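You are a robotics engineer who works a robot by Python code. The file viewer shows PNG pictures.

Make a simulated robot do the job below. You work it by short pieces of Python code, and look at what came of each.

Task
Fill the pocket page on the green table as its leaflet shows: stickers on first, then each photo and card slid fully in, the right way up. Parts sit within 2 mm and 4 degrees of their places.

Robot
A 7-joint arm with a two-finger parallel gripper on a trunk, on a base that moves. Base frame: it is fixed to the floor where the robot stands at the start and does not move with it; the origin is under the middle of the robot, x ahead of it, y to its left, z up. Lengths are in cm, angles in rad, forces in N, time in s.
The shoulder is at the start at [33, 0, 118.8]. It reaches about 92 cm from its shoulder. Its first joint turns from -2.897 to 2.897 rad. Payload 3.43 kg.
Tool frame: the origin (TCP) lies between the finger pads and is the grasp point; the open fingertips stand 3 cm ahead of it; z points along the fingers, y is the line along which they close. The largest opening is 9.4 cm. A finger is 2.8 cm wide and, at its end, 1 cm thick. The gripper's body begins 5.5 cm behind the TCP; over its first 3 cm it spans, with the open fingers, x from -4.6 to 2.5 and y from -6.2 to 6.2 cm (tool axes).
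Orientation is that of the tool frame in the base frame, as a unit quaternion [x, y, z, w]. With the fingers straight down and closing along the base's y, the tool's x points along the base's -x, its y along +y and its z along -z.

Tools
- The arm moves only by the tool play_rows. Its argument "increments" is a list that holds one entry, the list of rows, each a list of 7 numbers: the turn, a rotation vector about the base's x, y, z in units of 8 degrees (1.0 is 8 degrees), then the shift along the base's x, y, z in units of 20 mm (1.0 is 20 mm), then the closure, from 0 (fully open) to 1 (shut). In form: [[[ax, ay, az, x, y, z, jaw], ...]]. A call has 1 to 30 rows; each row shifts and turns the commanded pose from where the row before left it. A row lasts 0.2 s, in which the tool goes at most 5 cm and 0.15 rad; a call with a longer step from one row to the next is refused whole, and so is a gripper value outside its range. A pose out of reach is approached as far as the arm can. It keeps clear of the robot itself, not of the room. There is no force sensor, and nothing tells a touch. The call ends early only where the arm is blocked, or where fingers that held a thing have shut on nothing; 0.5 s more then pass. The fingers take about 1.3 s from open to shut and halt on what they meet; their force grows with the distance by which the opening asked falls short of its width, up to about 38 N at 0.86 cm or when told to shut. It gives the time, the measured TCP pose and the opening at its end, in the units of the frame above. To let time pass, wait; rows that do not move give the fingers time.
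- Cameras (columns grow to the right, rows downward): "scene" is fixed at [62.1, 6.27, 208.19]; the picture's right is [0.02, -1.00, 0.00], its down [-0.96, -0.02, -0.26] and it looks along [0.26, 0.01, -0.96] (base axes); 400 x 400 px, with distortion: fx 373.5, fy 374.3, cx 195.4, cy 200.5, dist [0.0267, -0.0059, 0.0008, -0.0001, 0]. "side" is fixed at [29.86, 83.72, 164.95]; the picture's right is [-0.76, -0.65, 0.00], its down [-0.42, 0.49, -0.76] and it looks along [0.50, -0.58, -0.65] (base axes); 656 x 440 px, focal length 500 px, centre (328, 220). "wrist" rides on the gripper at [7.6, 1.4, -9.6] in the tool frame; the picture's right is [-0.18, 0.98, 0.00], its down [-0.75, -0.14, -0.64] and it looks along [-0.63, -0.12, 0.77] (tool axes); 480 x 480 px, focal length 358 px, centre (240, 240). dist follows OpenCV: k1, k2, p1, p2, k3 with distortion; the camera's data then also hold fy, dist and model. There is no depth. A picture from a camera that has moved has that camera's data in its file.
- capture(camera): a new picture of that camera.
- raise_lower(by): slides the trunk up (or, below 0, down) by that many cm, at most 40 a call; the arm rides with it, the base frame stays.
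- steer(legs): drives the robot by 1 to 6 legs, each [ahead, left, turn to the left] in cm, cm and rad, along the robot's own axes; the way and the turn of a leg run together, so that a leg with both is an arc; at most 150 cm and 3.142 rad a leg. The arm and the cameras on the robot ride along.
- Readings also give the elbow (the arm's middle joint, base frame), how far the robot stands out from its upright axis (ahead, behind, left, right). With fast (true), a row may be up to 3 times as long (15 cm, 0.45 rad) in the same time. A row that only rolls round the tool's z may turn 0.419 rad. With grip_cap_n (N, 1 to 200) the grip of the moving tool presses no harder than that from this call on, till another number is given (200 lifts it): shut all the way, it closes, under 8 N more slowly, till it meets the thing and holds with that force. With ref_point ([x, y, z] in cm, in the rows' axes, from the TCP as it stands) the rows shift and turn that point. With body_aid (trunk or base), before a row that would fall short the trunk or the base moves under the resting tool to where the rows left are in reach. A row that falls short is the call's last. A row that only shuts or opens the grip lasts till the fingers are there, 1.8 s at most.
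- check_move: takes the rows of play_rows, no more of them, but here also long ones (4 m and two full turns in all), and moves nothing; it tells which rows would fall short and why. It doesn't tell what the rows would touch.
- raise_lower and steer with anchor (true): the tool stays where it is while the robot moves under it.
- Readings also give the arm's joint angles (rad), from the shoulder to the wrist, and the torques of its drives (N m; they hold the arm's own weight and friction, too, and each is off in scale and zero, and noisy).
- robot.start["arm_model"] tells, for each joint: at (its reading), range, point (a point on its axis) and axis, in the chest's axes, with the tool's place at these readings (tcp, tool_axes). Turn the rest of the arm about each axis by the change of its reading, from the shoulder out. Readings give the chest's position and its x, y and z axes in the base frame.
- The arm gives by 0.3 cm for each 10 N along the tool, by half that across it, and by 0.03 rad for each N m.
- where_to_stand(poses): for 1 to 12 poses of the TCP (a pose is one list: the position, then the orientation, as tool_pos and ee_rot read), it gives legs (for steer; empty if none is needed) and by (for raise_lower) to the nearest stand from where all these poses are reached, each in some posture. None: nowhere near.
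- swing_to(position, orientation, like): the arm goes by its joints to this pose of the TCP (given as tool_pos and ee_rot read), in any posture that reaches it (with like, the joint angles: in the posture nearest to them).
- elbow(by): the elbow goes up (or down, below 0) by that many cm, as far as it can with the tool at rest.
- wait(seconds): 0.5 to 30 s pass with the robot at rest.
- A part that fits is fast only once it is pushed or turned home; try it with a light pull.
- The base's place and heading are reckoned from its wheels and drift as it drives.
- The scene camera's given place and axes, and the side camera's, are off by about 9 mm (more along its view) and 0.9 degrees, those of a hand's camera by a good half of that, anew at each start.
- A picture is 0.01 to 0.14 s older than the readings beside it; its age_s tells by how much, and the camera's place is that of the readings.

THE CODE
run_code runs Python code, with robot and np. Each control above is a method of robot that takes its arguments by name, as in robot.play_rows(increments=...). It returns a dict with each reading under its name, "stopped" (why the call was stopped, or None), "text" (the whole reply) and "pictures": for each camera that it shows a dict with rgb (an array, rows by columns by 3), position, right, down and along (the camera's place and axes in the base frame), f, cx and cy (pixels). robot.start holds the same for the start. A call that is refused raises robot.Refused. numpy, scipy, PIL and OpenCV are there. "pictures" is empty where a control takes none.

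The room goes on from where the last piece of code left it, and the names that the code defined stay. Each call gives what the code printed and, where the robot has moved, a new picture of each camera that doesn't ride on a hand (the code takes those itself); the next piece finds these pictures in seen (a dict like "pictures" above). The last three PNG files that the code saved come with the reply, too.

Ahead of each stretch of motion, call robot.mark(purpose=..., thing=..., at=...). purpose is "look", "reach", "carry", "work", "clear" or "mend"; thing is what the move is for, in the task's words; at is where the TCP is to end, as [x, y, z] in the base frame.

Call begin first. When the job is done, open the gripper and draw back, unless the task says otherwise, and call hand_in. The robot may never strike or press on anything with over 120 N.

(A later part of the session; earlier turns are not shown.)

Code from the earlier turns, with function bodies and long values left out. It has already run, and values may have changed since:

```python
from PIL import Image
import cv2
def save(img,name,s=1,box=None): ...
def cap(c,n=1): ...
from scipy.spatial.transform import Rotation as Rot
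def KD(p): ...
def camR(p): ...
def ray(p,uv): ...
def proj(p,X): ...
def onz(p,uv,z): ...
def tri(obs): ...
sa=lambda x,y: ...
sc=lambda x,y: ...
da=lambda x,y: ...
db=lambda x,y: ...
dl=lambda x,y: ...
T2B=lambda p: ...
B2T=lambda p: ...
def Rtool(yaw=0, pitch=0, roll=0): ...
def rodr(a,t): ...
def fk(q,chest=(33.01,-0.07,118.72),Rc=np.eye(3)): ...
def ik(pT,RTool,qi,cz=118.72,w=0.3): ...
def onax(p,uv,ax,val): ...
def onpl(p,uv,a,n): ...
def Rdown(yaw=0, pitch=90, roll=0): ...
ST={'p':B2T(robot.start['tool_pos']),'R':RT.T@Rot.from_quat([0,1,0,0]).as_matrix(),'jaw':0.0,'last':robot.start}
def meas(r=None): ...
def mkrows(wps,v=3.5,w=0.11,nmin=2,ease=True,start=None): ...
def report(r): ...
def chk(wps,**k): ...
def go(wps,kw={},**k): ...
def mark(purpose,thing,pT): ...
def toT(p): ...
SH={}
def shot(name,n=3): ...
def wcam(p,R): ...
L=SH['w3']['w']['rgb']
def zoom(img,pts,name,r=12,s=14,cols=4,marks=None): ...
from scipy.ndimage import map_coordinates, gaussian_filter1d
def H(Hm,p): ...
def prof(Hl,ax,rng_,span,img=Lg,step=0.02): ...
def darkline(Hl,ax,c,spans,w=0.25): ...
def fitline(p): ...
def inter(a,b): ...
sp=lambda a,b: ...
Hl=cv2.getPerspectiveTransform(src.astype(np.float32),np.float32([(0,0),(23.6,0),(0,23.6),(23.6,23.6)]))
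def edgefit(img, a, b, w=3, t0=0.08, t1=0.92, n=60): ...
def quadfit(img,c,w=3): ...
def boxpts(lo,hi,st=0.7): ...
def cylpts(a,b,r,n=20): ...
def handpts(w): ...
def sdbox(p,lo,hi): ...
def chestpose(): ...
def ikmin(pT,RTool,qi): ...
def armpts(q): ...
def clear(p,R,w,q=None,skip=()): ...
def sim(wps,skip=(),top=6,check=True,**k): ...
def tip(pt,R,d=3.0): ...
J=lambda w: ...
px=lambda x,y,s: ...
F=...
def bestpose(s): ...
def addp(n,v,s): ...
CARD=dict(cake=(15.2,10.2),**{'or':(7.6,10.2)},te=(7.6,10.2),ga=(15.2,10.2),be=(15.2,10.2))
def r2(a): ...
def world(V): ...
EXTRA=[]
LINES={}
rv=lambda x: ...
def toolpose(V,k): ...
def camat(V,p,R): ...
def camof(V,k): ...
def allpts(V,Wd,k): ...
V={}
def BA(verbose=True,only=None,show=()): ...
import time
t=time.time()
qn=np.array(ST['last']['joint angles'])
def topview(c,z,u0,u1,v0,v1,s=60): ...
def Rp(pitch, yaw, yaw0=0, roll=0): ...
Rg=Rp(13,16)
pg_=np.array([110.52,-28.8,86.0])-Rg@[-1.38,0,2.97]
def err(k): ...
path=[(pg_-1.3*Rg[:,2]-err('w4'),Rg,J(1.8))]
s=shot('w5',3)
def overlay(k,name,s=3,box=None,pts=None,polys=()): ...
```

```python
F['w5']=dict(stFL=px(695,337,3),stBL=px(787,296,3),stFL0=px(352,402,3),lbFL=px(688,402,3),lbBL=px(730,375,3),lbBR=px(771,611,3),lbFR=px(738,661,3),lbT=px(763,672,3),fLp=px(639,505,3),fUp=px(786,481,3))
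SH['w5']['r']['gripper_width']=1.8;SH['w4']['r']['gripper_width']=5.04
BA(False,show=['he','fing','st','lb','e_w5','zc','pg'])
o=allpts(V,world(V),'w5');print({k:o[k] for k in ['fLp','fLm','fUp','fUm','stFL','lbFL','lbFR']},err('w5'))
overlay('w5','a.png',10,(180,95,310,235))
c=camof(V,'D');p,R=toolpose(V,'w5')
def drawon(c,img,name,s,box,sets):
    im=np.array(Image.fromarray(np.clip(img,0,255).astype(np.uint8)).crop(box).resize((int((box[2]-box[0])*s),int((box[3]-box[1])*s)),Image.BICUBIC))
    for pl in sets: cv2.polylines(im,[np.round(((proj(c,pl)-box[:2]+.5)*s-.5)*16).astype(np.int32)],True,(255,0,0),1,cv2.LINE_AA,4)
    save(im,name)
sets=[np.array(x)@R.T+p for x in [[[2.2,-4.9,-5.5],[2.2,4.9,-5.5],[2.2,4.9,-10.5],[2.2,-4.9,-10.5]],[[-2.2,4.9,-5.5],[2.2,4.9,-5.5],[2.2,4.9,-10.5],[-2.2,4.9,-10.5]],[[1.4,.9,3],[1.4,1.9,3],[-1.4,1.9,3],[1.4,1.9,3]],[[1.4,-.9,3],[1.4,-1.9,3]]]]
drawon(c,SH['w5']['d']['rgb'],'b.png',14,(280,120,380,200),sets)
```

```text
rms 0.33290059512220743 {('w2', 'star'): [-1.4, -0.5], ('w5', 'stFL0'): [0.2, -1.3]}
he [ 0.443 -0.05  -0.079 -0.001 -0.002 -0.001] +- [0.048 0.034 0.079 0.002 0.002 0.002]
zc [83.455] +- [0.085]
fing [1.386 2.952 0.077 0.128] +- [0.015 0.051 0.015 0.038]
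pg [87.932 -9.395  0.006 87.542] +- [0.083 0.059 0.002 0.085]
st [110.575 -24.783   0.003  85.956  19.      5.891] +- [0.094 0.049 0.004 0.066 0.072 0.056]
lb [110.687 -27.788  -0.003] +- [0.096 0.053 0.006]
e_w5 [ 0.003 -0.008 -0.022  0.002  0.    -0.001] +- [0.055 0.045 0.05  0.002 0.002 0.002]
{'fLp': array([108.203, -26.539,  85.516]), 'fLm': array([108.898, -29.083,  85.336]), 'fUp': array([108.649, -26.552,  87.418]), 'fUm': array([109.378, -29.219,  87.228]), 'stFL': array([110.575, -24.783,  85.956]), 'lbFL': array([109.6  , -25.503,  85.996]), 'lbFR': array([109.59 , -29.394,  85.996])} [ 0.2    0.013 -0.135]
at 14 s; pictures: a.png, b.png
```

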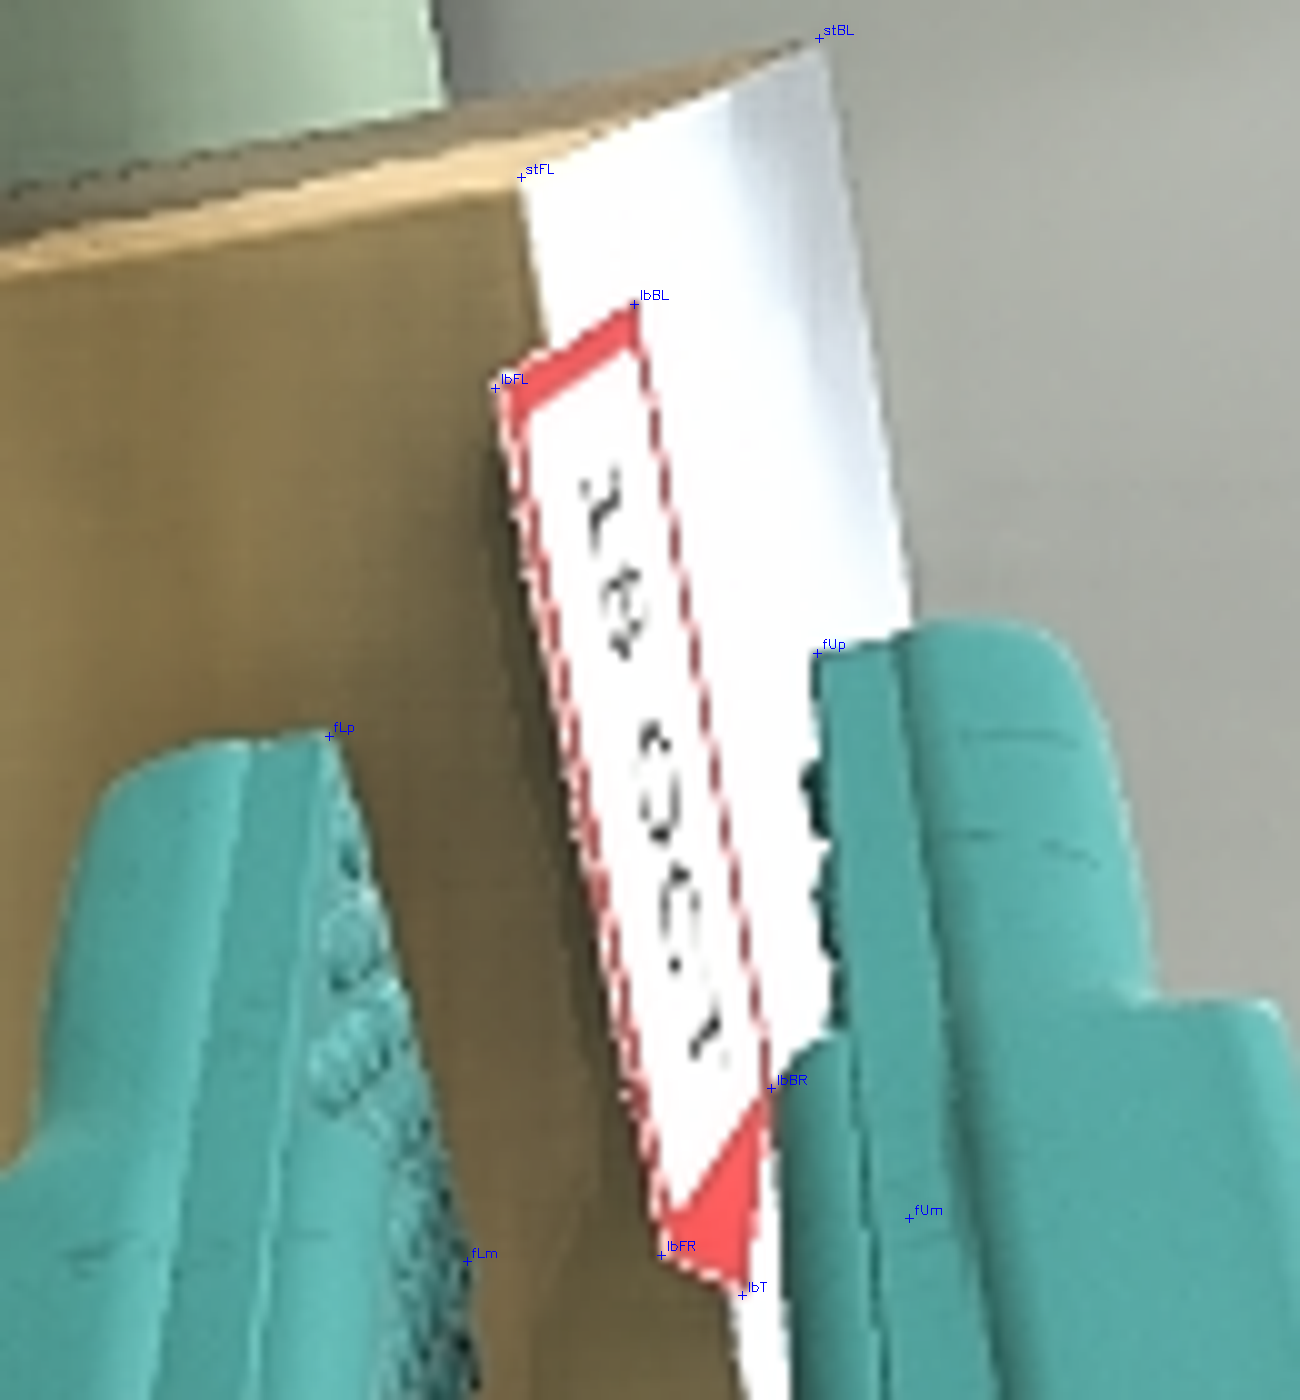

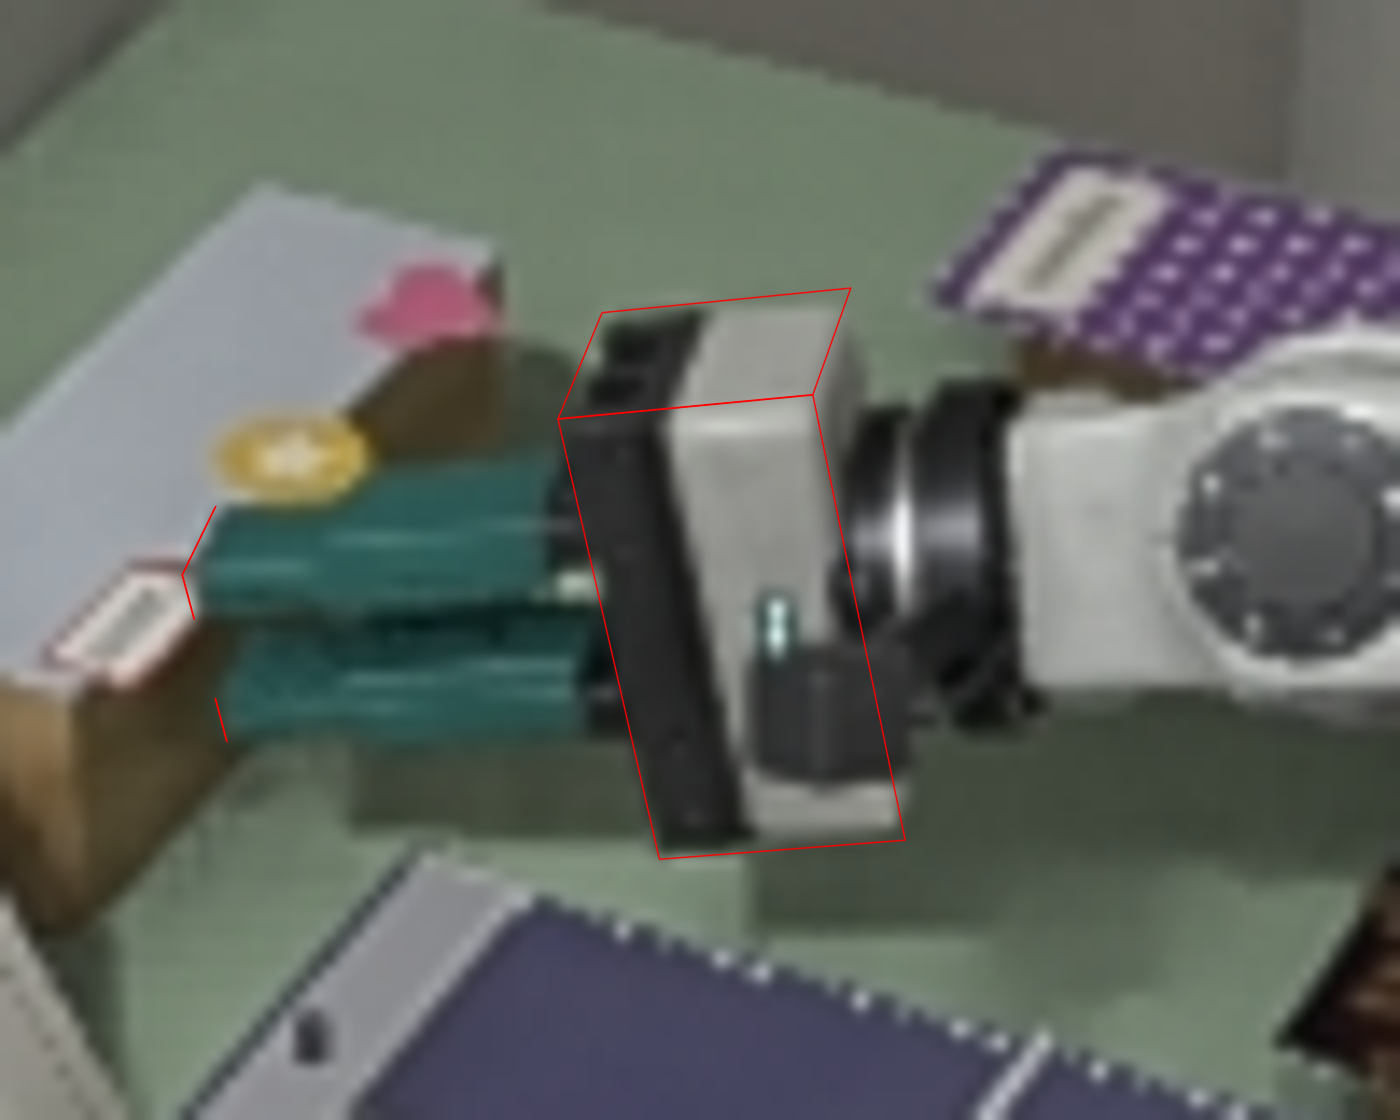

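```python
pg_=np.array([110.42,-28.8,86.10])-Rg@[-1.38,0,2.96]
r=go([(pg_-err('w5'),Rg)],v=0.6)
s=shot('w6',2);o=allpts(V,world(V),'w6');print({k:o[k] for k in ['fLp','fLm','fUp','fUm']},toolpose(V,'w6')[0]-pg_)
overlay('w6','a.png',6,(120,100,320,300))
r=robot.play_rows(increments=[[[0,0,0,0,0,0,1.0]]],grip_cap_n=20);ST['jaw']=1.0;report(r)
s=shot('w7',2);overlay('w7','b.png',6,(120,100,320,300));save(s['s'],'c.png',10,(180,110,280,200))
```

```text
t 14.9 stopped None meas [107.198 -28.234  86.81 ] err [ 0.12   0.068 -0.151] rot err deg [ 0.22   0.088 -0.3  ] w 1.74
   q [0.632, 1.037, -1.393, 1.101, 1.696, -0.161, 0.946] tau [0.77, 22.69, 6.97, 2.81, -0.59, 0.88, -0.08] chest [32.91, -0.05, 118.68] base [0.0, 0.2, 0.002]
{'fLp': array([109.423, -26.085,  85.328]), 'fLm': array([110.119, -28.629,  85.151]), 'fUp': array([109.853, -26.096,  87.172]), 'fUm': array([110.583, -28.763,  86.986])} [-0.041  0.063 -0.028]
t 16.1 stopped None meas [107.312 -28.348  86.96 ] err [ 0.235 -0.046 -0.001] rot err deg [ 0.222 -0.14  -0.3  ] w 0.02
   q [0.632, 1.035, -1.386, 1.101, 1.698, -0.161, 0.937] tau [1.36, 19.66, 6.28, 2.48, -0.57, 0.46, -0.05] chest [32.89, -0.05, 118.7] base [0.0, 0.2, 0.002]
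at 16 s; pictures: scene, side, a.png, b.png, c.png
```

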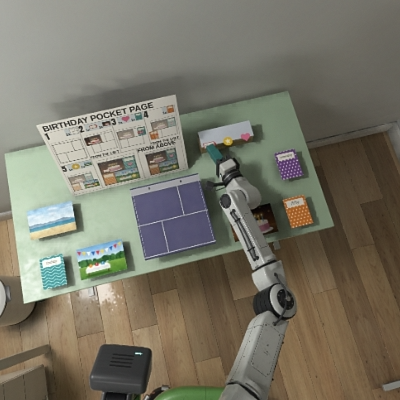

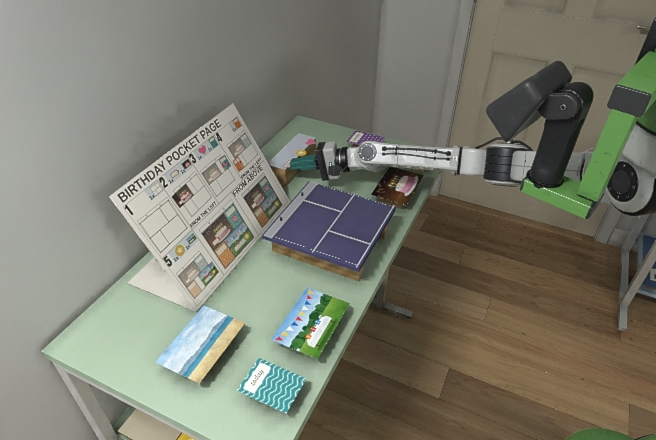

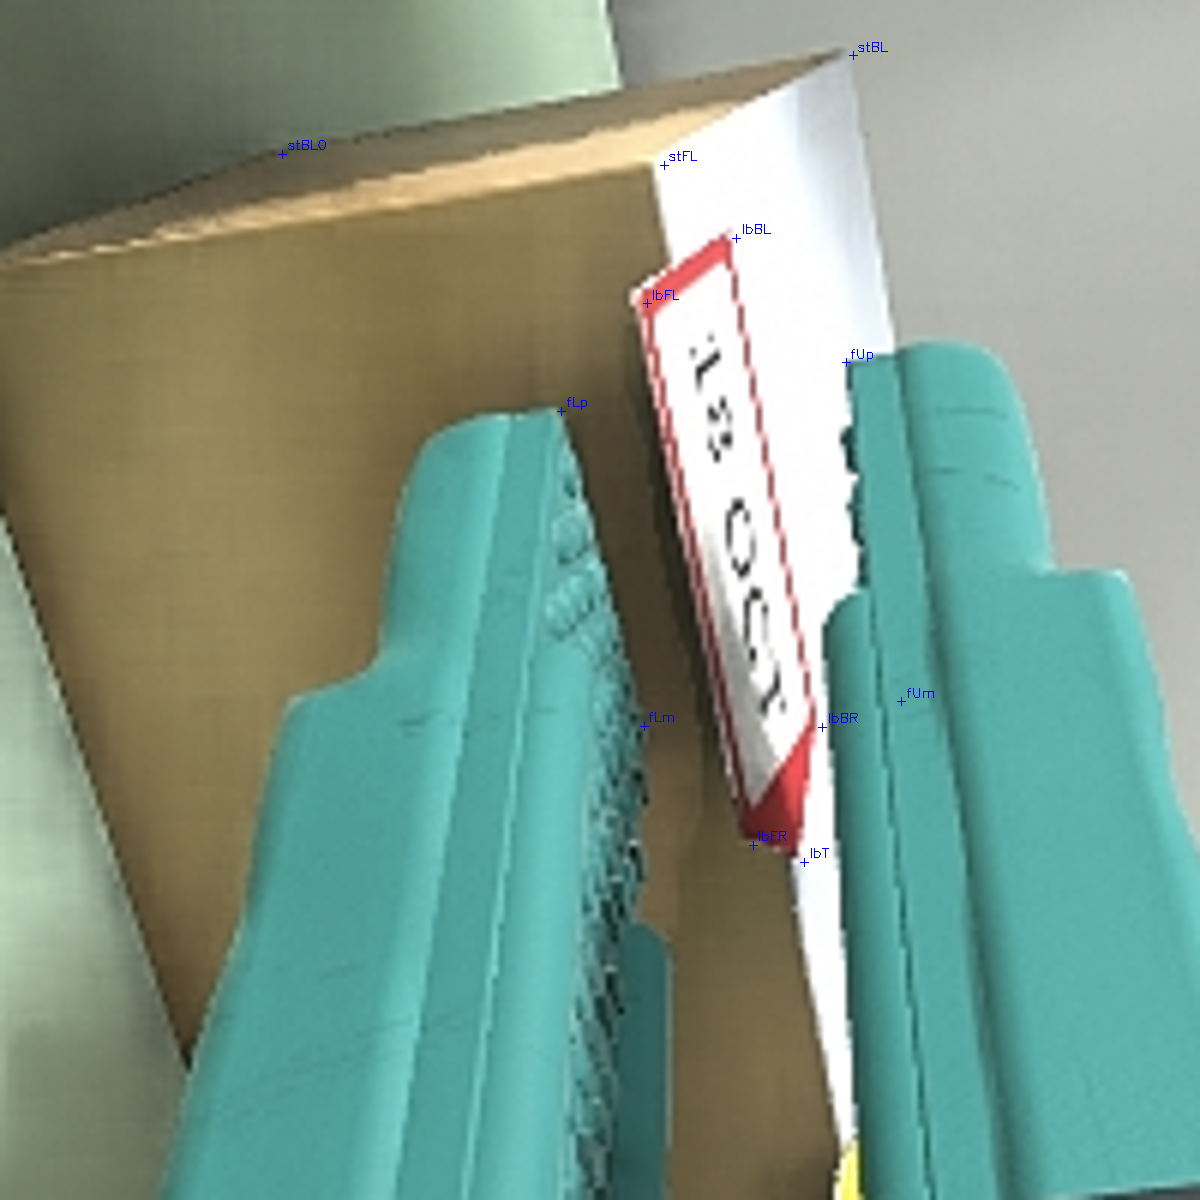

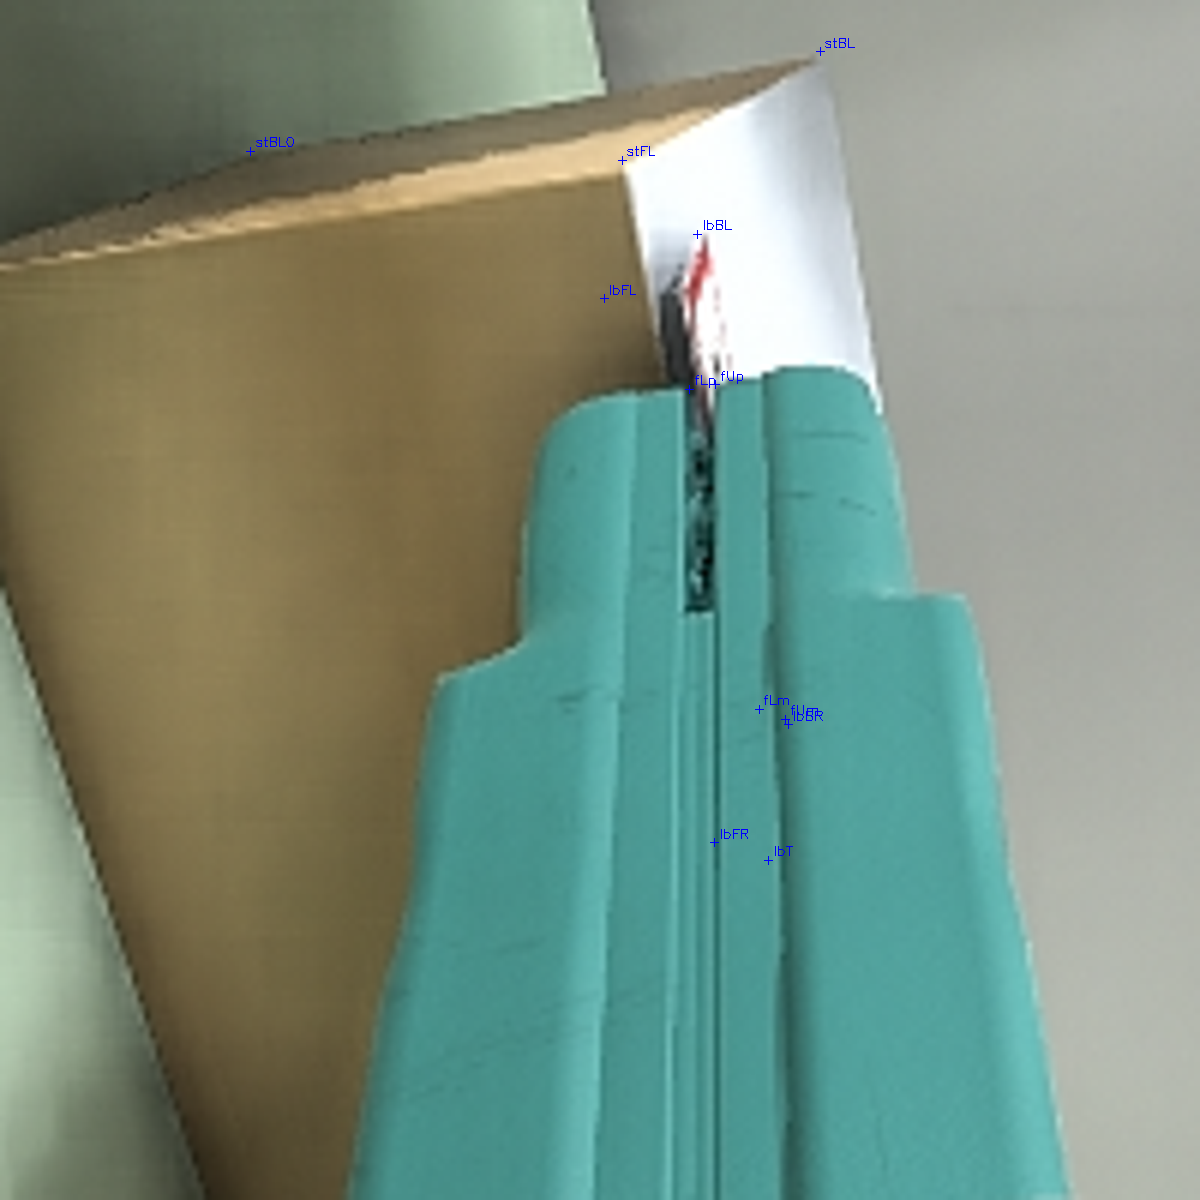

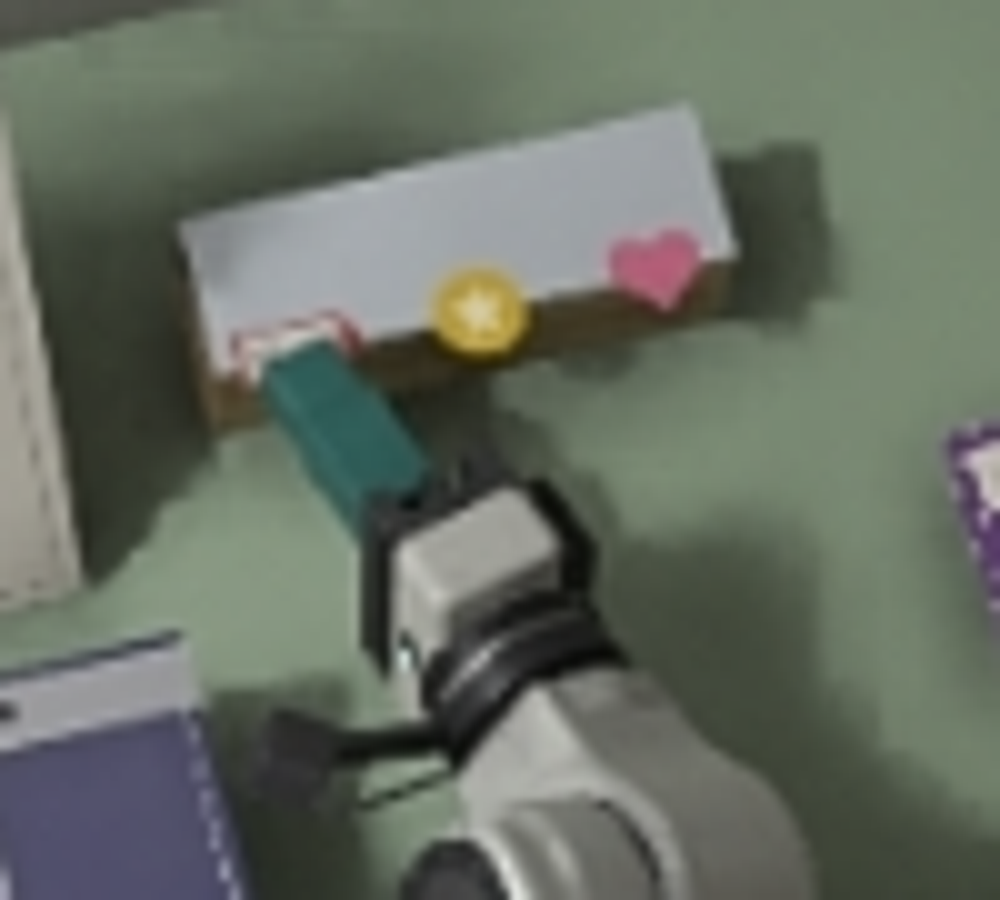

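```python
zz=lambda x,y,s,b:(b[0]+(x+.5)/s-.5,b[1]+(y+.5)/s-.5)
b_=(120,100)
F['w6']=dict(stFL=zz(651,159,6,b_),stBL=zz(846,49,6,b_),lbFL=zz(632,294,6,b_),lbBL=zz(728,231,6,b_),lbBR=zz(816,720,6,b_),lbFR=zz(745,838,6,b_),lbT=zz(796,856,6,b_))
F['w7']=dict(stFL=zz(622,165,6,b_),stBL=zz(824,54,6,b_))
def addline(k,a,b,w=4,t0=.1,t1=.9):
    c=camof(V,k);o=allpts(V,world(V),k);A_,B_=proj(c,[o[a],o[b]]);l=edgefit(c['rgb'],A_,B_,w,t0,t1)
    pts=np.array([A_+(B_-A_)*t for t in (t0,(t0+t1)/2,t1)]);d=pts@l[:2]+l[2];LINES.setdefault(k,{})[a,b]=pts-d[:,None]*l[:2];print(k,a,b,np.round(d,2))
for k in ['w5','w6','w7']:
    addline(k,'stFL0','stFR0',7,.03,.3)
addline('w4','stFL0','stFR0',4,.03,.3)
BA(False,show=['he','st','lb','e_w6','e_w7','cake','zc'])
p7,R7=toolpose(V,'w7');o=world(V);c=camof(V,'w7')
print('far corners in tool',(o['lbBL']-p7)@R7,(o['lbBR']-p7)@R7,proj(c,o['lbBL']))
save(c,'a.png',20,(215,130,265,180))
```

```text
w5 stFL0 stFR0 [0.88 0.93 0.99]
w6 stFL0 stFR0 [-2.19 -2.16 -2.13]
w7 stFL0 stFR0 [-0.07  0.07  0.21]
w4 stFL0 stFR0 [-0.48 -0.48 -0.48]
rms 0.3264159148138333 {('w2', 'star'): [-1.4, -0.5]}
he [ 0.435 -0.044 -0.07  -0.001 -0.001 -0.001] +- [0.046 0.03  0.077 0.002 0.002 0.002]
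zc [83.441] +- [0.081]
cake [ 81.05  -35.43    0.003] +- [0.076 0.057 0.003]
st [110.554 -24.782   0.002  85.948  18.986   5.912] +- [0.089 0.041 0.003 0.051 0.071 0.051]
lb [110.685 -27.779  -0.002] +- [0.088 0.046 0.006]
e_w6 [ 0.038 -0.062  0.039  0.001 -0.    -0.   ] +- [0.044 0.035 0.038 0.002 0.002 0.002]
e_w7 [-0.026  0.029 -0.014  0.     0.001 -0.   ] +- [0.05  0.036 0.042 0.002 0.002 0.002]
far corners in tool [ 1.433 -0.017  5.168] [-2.304  0.002  4.102] [[236.252 138.908]]
at 16 s; pictures: a.png
```

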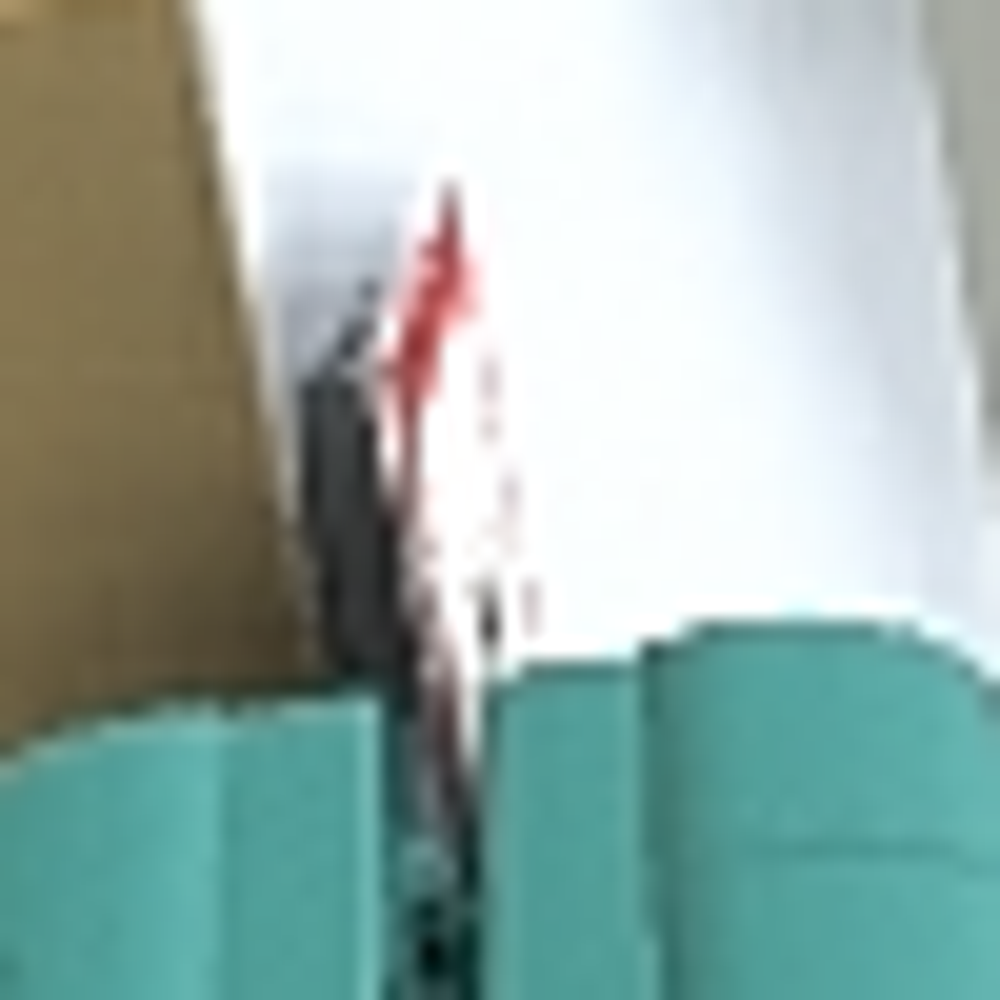

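```python
hBL=np.array([1.433,0,5.168]);hBR=np.array([-2.304,0,4.102]);ed=(hBR-hBL)/np.linalg.norm(hBR-hBL);hfoot=hBL+2.3*ed
def cardpt(k,du,dv,dz=0): return np.r_[V[k][:2]+r2(V[k][2])@[du,dv],V['zc'][0]+dz]
foot=cardpt('cake',-2.55+1.1-0.03,3.63);Rpl=Rp(56,15.9,np.degrees(V['cake'][2]));ppl=foot-Rpl@hfoot
print(foot,ppl)
path=[(ST['p']+[0,0,0.8],Rg,None,0.6),(ST['p']+[-3,0,4.5],Rp(19,16),None,2.2),(ppl+[8,0,6],Rp(48,16)),(ppl+[0,0,1.2],Rpl)]
sim(path)
mark('carry','label sticker',ppl)
r=go(path)
s=shot('w8',3);overlay('w8','a.png');save(s['d'],'b.png',10,(350,140,450,220));save(s['s'],'c.png',10,(200,180,300,270))
```

```text
[ 79.558 -31.805  83.441] [ 77.    -32.308  87.235]
14 rows; end q [ 1.41  1.   -1.58  2.09  1.13 -1.19  1.83] ik err 0.05
   [(('flo', 'stblock'), (0.54, 0)), (('fup', 'stblock'), (0.66, 0)), (('flo', 'cake'), (1.77, 13)), (('fup', 'cake'), (2.33, 13)), (('cam', 'board'), (2.37, 0)), (('wrist', 'cake'), (2.81, 0))]
14 rows: every row is in reach
t 19.4 stopped None meas [ 77.004 -32.113  88.14 ] err [ 0.004  0.195 -0.295] rot err deg [-0.313 -0.229 -0.208] w 0.01
   q [1.415, 1.075, -1.655, 2.098, 1.145, -1.1, 1.873] tau [-0.26, 14.72, 8.51, 2.71, -0.88, 0.69, -0.17] chest [32.9, -0.06, 118.67] base [0.0, 0.2, 0.002]
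at 19 s; pictures: scene, side, a.png, b.png, c.png
```

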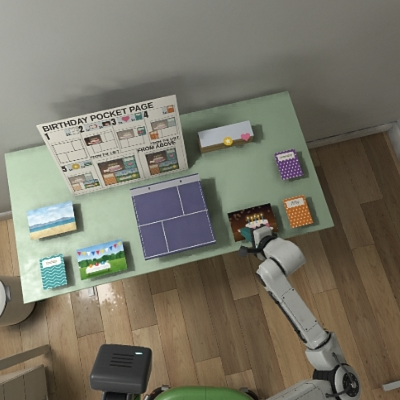

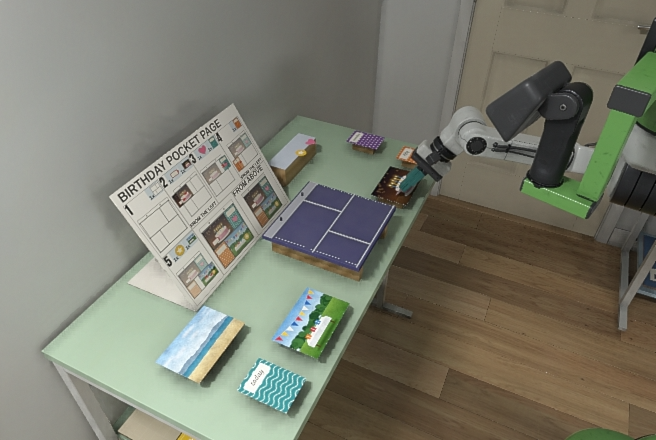

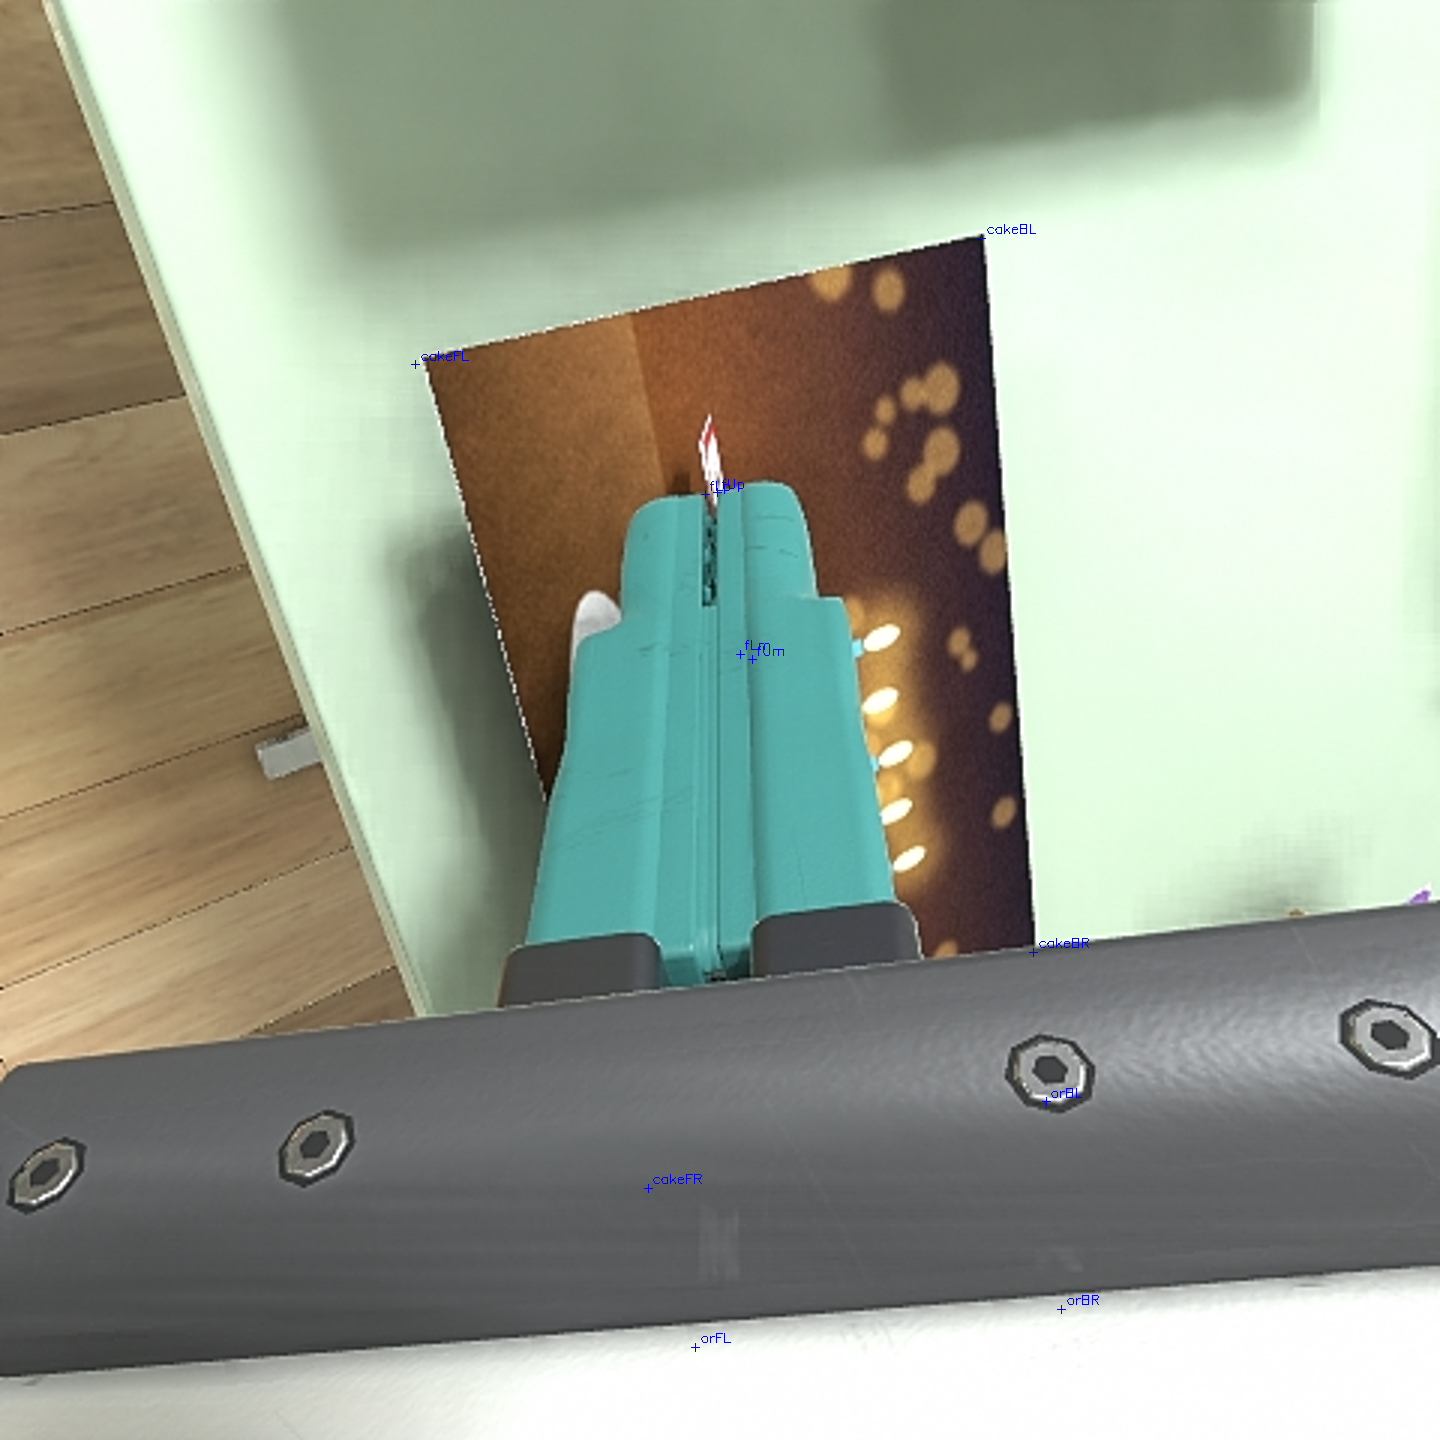

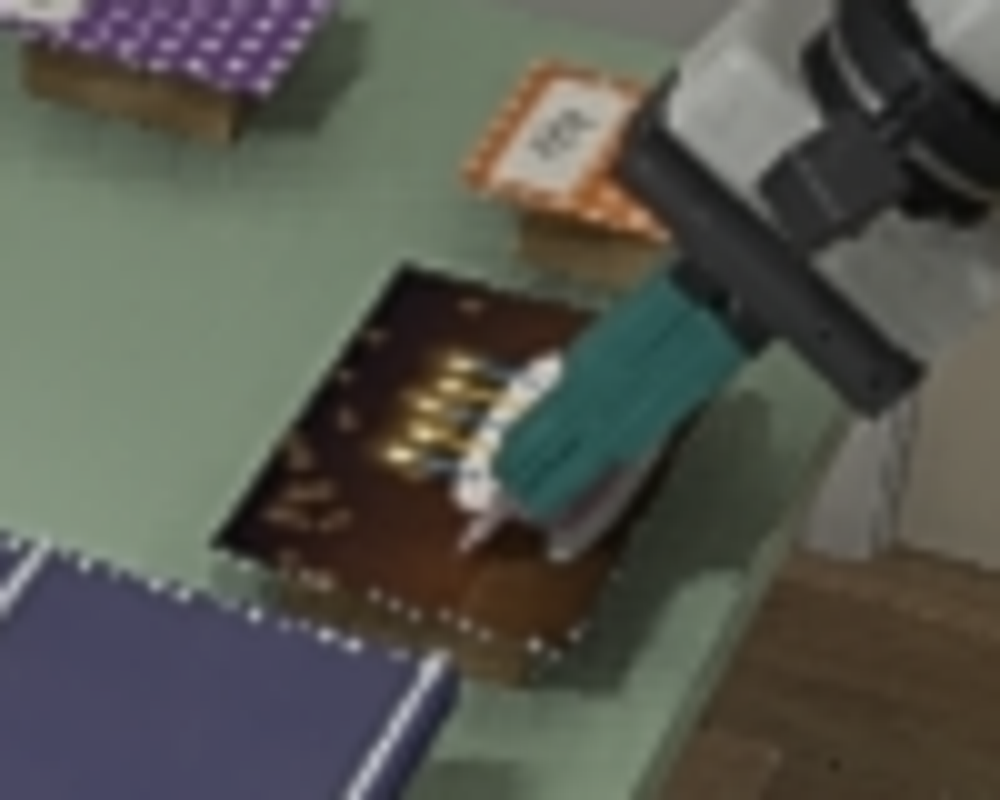

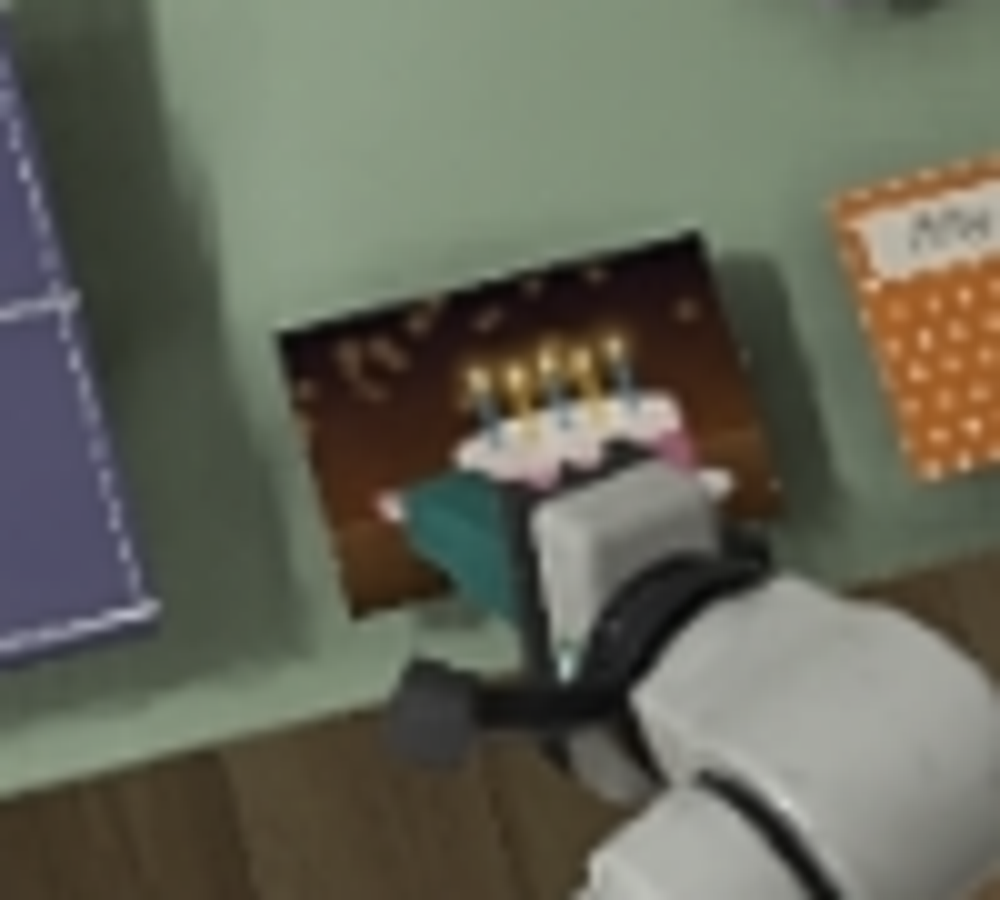

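```python
F['w8']=dict(cakeFL=px(424,357,3),cakeBL=px(983,234,3))
zoom(SH['w8']['w'],list(F['w8'].values())+[(236.25,138.9),px(1035,943,3)],'a.png',r=10,s=16)
addp('csz',[15.2,10.2,7.6],[.06,.06,.04])
def cardsfn(V,Wd):
    for k,(w,h) in CARD.items():
        c=V[k];w=V['csz'][0] if w>10 else V['csz'][2];h=V['csz'][1]
        for n,(a,b) in dict(FL=(-1,1),FR=(-1,-1),BL=(1,1),BR=(1,-1)).items(): Wd[k+n]=np.r_[c[:2]+r2(c[2])@[a*h/2,b*w/2],V['zc']]
EXTRA.append(cardsfn)
BA(False)
addline('w8','cakeBL','cakeBR',2.5);addline('w8','cakeFL','cakeBL',2.5);addline('w8','cakeFL','cakeFR',2.5,.03,.5)
for a,b in [('BL','BR'),('FL','BL'),('FR','BR')]: addline('w1','cake'+a,'cake'+b,2)
BA(False,show=['he','csz','cake','zc','zt','e_w8','st','lb','pg','pgg'])
p7,R7=toolpose(V,'w7');o=world(V);hBL=(o['lbBL']-p7)@R7;hBR=(o['lbBR']-p7)@R7;print(hBL,hBR)
ed=(hBR-hBL)/np.linalg.norm(hBR-hBL);hfoot=hBL+2.3*ed
p8,R8=toolpose(V,'w8');print(p8+R8@hBL,p8+R8@hBR,p8+R8@hfoot,cardpt('cake',-1.45,3.63),proj(camof(V,'w8'),p8+R8@hBL))
```

```text
rms 0.32269587015171075 {('w2', 'star'): [-1.4, -0.5]}
w8 cakeBL cakeBR [-0.03 -0.14 -0.25]
w8 cakeFL cakeBL [-0.   -0.07 -0.14]
w8 cakeFL cakeFR [-0.1   0.16  0.43]
w1 cakeBL cakeBR [-0.13 -0.14 -0.15]
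w1 cakeFL cakeBL [0.15 0.16 0.17]
w1 cakeFR cakeBR [-0.44 -0.28 -0.13]
rms 0.31497859515720494 {('w2', 'star'): [-1.4, -0.5]}
he [ 0.419 -0.049 -0.074 -0.001 -0.001 -0.001] +- [0.044 0.029 0.074 0.002 0.002 0.001]
zt [80.054] +- [0.069]
zc [83.452] +- [0.082]
cake [ 81.083 -35.411   0.004] +- [0.066 0.051 0.002]
pg [87.958 -9.401  0.006 87.538] +- [0.079 0.055 0.002 0.081]
pgg [11.804 10.569  3.753  0.591  0.046  0.065 11.241 13.07   0.969] +- [0.042 0.036 0.041 0.026 0.106 0.044 0.045 0.086 0.086]
st [110.549 -24.781   0.003  85.95   18.959   5.912] +- [0.088 0.04  0.003 0.051 0.071 0.051]
lb [110.681 -27.777  -0.002] +- [0.088 0.045 0.006]
csz [15.218 10.142  7.592] +- [0.038 0.03  0.035]
e_w8 [-0.073 -0.024  0.023  0.    -0.     0.   ] +- [0.046 0.044 0.054 0.002 0.002 0.002]
[ 1.429 -0.018  5.159] [-2.306  0.002  4.095]
[ 79.601 -29.408  84.422] [ 79.62  -33.292  84.452] [ 79.612 -31.708  84.44 ] [ 79.619 -31.786  83.452] [[236.255 138.913]]
at 19 s; pictures: a.png
```

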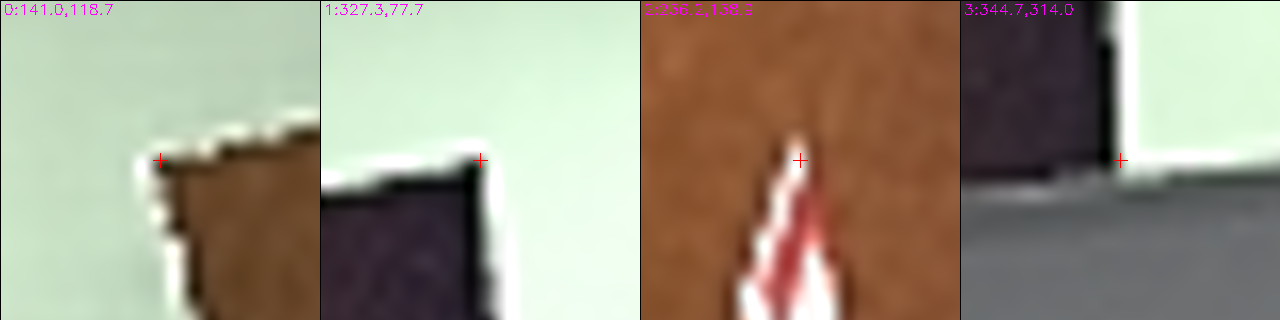

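```python
SC=40
def cardview(k,shotk,m=0.0,s=SC,dz=0):
    w,h=CARD[k];c=camof(V,shotk)
    xs=(np.arange(int(round((w+2*m)*s)))+.5)/s-w/2-m;ys=h/2+m-(np.arange(int(round((h+2*m)*s)))+.5)/s;X,Y=np.meshgrid(xs,ys)
    Pw=np.c_[np.c_[Y.ravel(),-X.ravel()]@r2(V[k][2]).T+V[k][:2],np.full(X.size,V['zc'][0]+dz)]
    uv=proj(c,Pw).reshape(*X.shape,2).astype(np.float32)
    return cv2.remap(np.clip(c['rgb'],0,255).astype(np.uint8),uv[...,0],uv[...,1],cv2.INTER_CUBIC)
LC=dict(cake=[7.86,16.08],te=[19.52,16.08],ga=[15.73,5.43]);LS=dict(cake=[1,1.005],te=[1,1.005],ga=[1,1.005])
def leafview(k,m=0.0,s=SC):
    w,h=CARD[k];xs=(np.arange(int(round((w+2*m)*s)))+.5)/s-w/2-m;ys=h/2+m-(np.arange(int(round((h+2*m)*s)))+.5)/s;X,Y=np.meshgrid(xs,ys)
    uv=H(np.linalg.inv(Hl),np.c_[X.ravel(),Y.ravel()]*LS[k]+LC[k]).reshape(*X.shape,2).astype(np.float32)
    return cv2.remap(np.clip(L,0,255).astype(np.uint8),uv[...,0],uv[...,1],cv2.INTER_CUBIC)
def bp(im,s1=3):
    g=im.astype(np.float32);return cv2.GaussianBlur(g,(0,0),s1)-cv2.GaussianBlur(g,(0,0),16)
def match(a,b,x0,x1,y0,y1,k,r=10):
    w,h=CARD[k];i0,i1=int((h/2-y1)*SC),int((h/2-y0)*SC);j0,j1=int((x0+w/2)*SC),int((x1+w/2)*SC)
    m=cv2.matchTemplate(b[i0-r:i1+r,j0-r:j1+r],a[i0:i1,j0:j1],cv2.TM_CCOEFF_NORMED);m=cv2.resize(m,None,fx=8,fy=8,interpolation=cv2.INTER_CUBIC);_,v,_,l=cv2.minMaxLoc(m)
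    return np.round([((l[0]+.5)/8-.5-r)/SC,-((l[1]+.5)/8-.5-r)/SC,v],3)
a_,b2=bp(cardview('cake','w1')),bp(leafview('cake'))
for reg in [(-6,-3,1.5,4.5),(-2,4,-1,3),(4.5,6.9,-4.2,-1),(0,4,-4.7,-1.4),(5.4,7,1.6,3.4)]: print('cake',reg,match(a_,b2,*reg,'cake'))
a_,b2=bp(cardview('ga','D')),bp(leafview('ga'),5)
for reg in [(-7,-1,1.5,4.6),(0,6.5,1.5,4.6),(-6.3,2,-4.3,-0.3)]: print('ga',reg,match(a_,b2,*reg,'ga'))
a_,b2=bp(cardview('te','D')),bp(leafview('te'),5)
for reg in [(-3.3,2.5,0.3,4.6)]: print('te',reg,match(a_,b2,*reg,'te'))
def outline(k,c,r0,r1,n=180):
    pts=[]
    for a in np.linspace(0,2*np.pi,n,endpoint=False):
        t=np.arange(r0,r1,0.01);xy=np.array(c)+t[:,None]*[np.cos(a),np.sin(a)];uv=H(np.linalg.inv(Hl),xy*LS[k]+LC[k])
        v=np.stack([map_coordinates(L[...,j],[uv[:,1],uv[:,0]],order=3) for j in range(3)],1)
        f=v[:,0]-v[:,1] if k=='te' else v[:,0]-v[:,2]
        i=np.where(f>0.6*f.max())[0][-1];j=i+np.argmin(v[i:i+22].mean(1));pts.append(xy[j])
    return np.array(pts)
HO=outline('te',(0,-1.2),0.2,2.4);SO=outline('ga',(4.26,-2),1.1,2.1)
print('heart',HO.min(0),HO.max(0),'star',SO.min(0),SO.max(0),(SO.min(0)+SO.max(0))/2)
print('label',(1.94-7.86,6.58-7.86),((12.44-16.08)/1.005,(14.66-16.08)/1.005))
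save(np.vstack([np.hstack([leafview(k) for k in LC]),np.hstack([cardview('cake','w1'),cardview('te','D'),cardview('ga','D')])]),'a.png')
```

```text
cake (-6, -3, 1.5, 4.5) [0.033 0.03  0.997]
cake (-2, 4, -1, 3) [0.011 0.014 0.932]
cake (4.5, 6.9, -4.2, -1) [-0.011  0.014  0.98 ]
cake (0, 4, -4.7, -1.4) [0.011 0.011 0.971]
cake (5.4, 7, 1.6, 3.4) [-0.017  0.02   0.996]
ga (-7, -1, 1.5, 4.6) [ 0.061 -0.036  0.945]
ga (0, 6.5, 1.5, 4.6) [ 0.036 -0.058  0.921]
ga (-6.3, 2, -4.3, -0.3) [ 0.042 -0.067  0.956]
te (-3.3, 2.5, 0.3, 4.6) [ 0.067 -0.086  0.917]
heart [-1.723 -2.949] [1.761 0.118] star [ 2.594 -3.631] [ 5.859 -0.314] [ 4.227 -1.973]
label (-5.92, -1.2800000000000002) (-3.6218905472636806, -1.4129353233830828)
at 19 s; pictures: a.png
```

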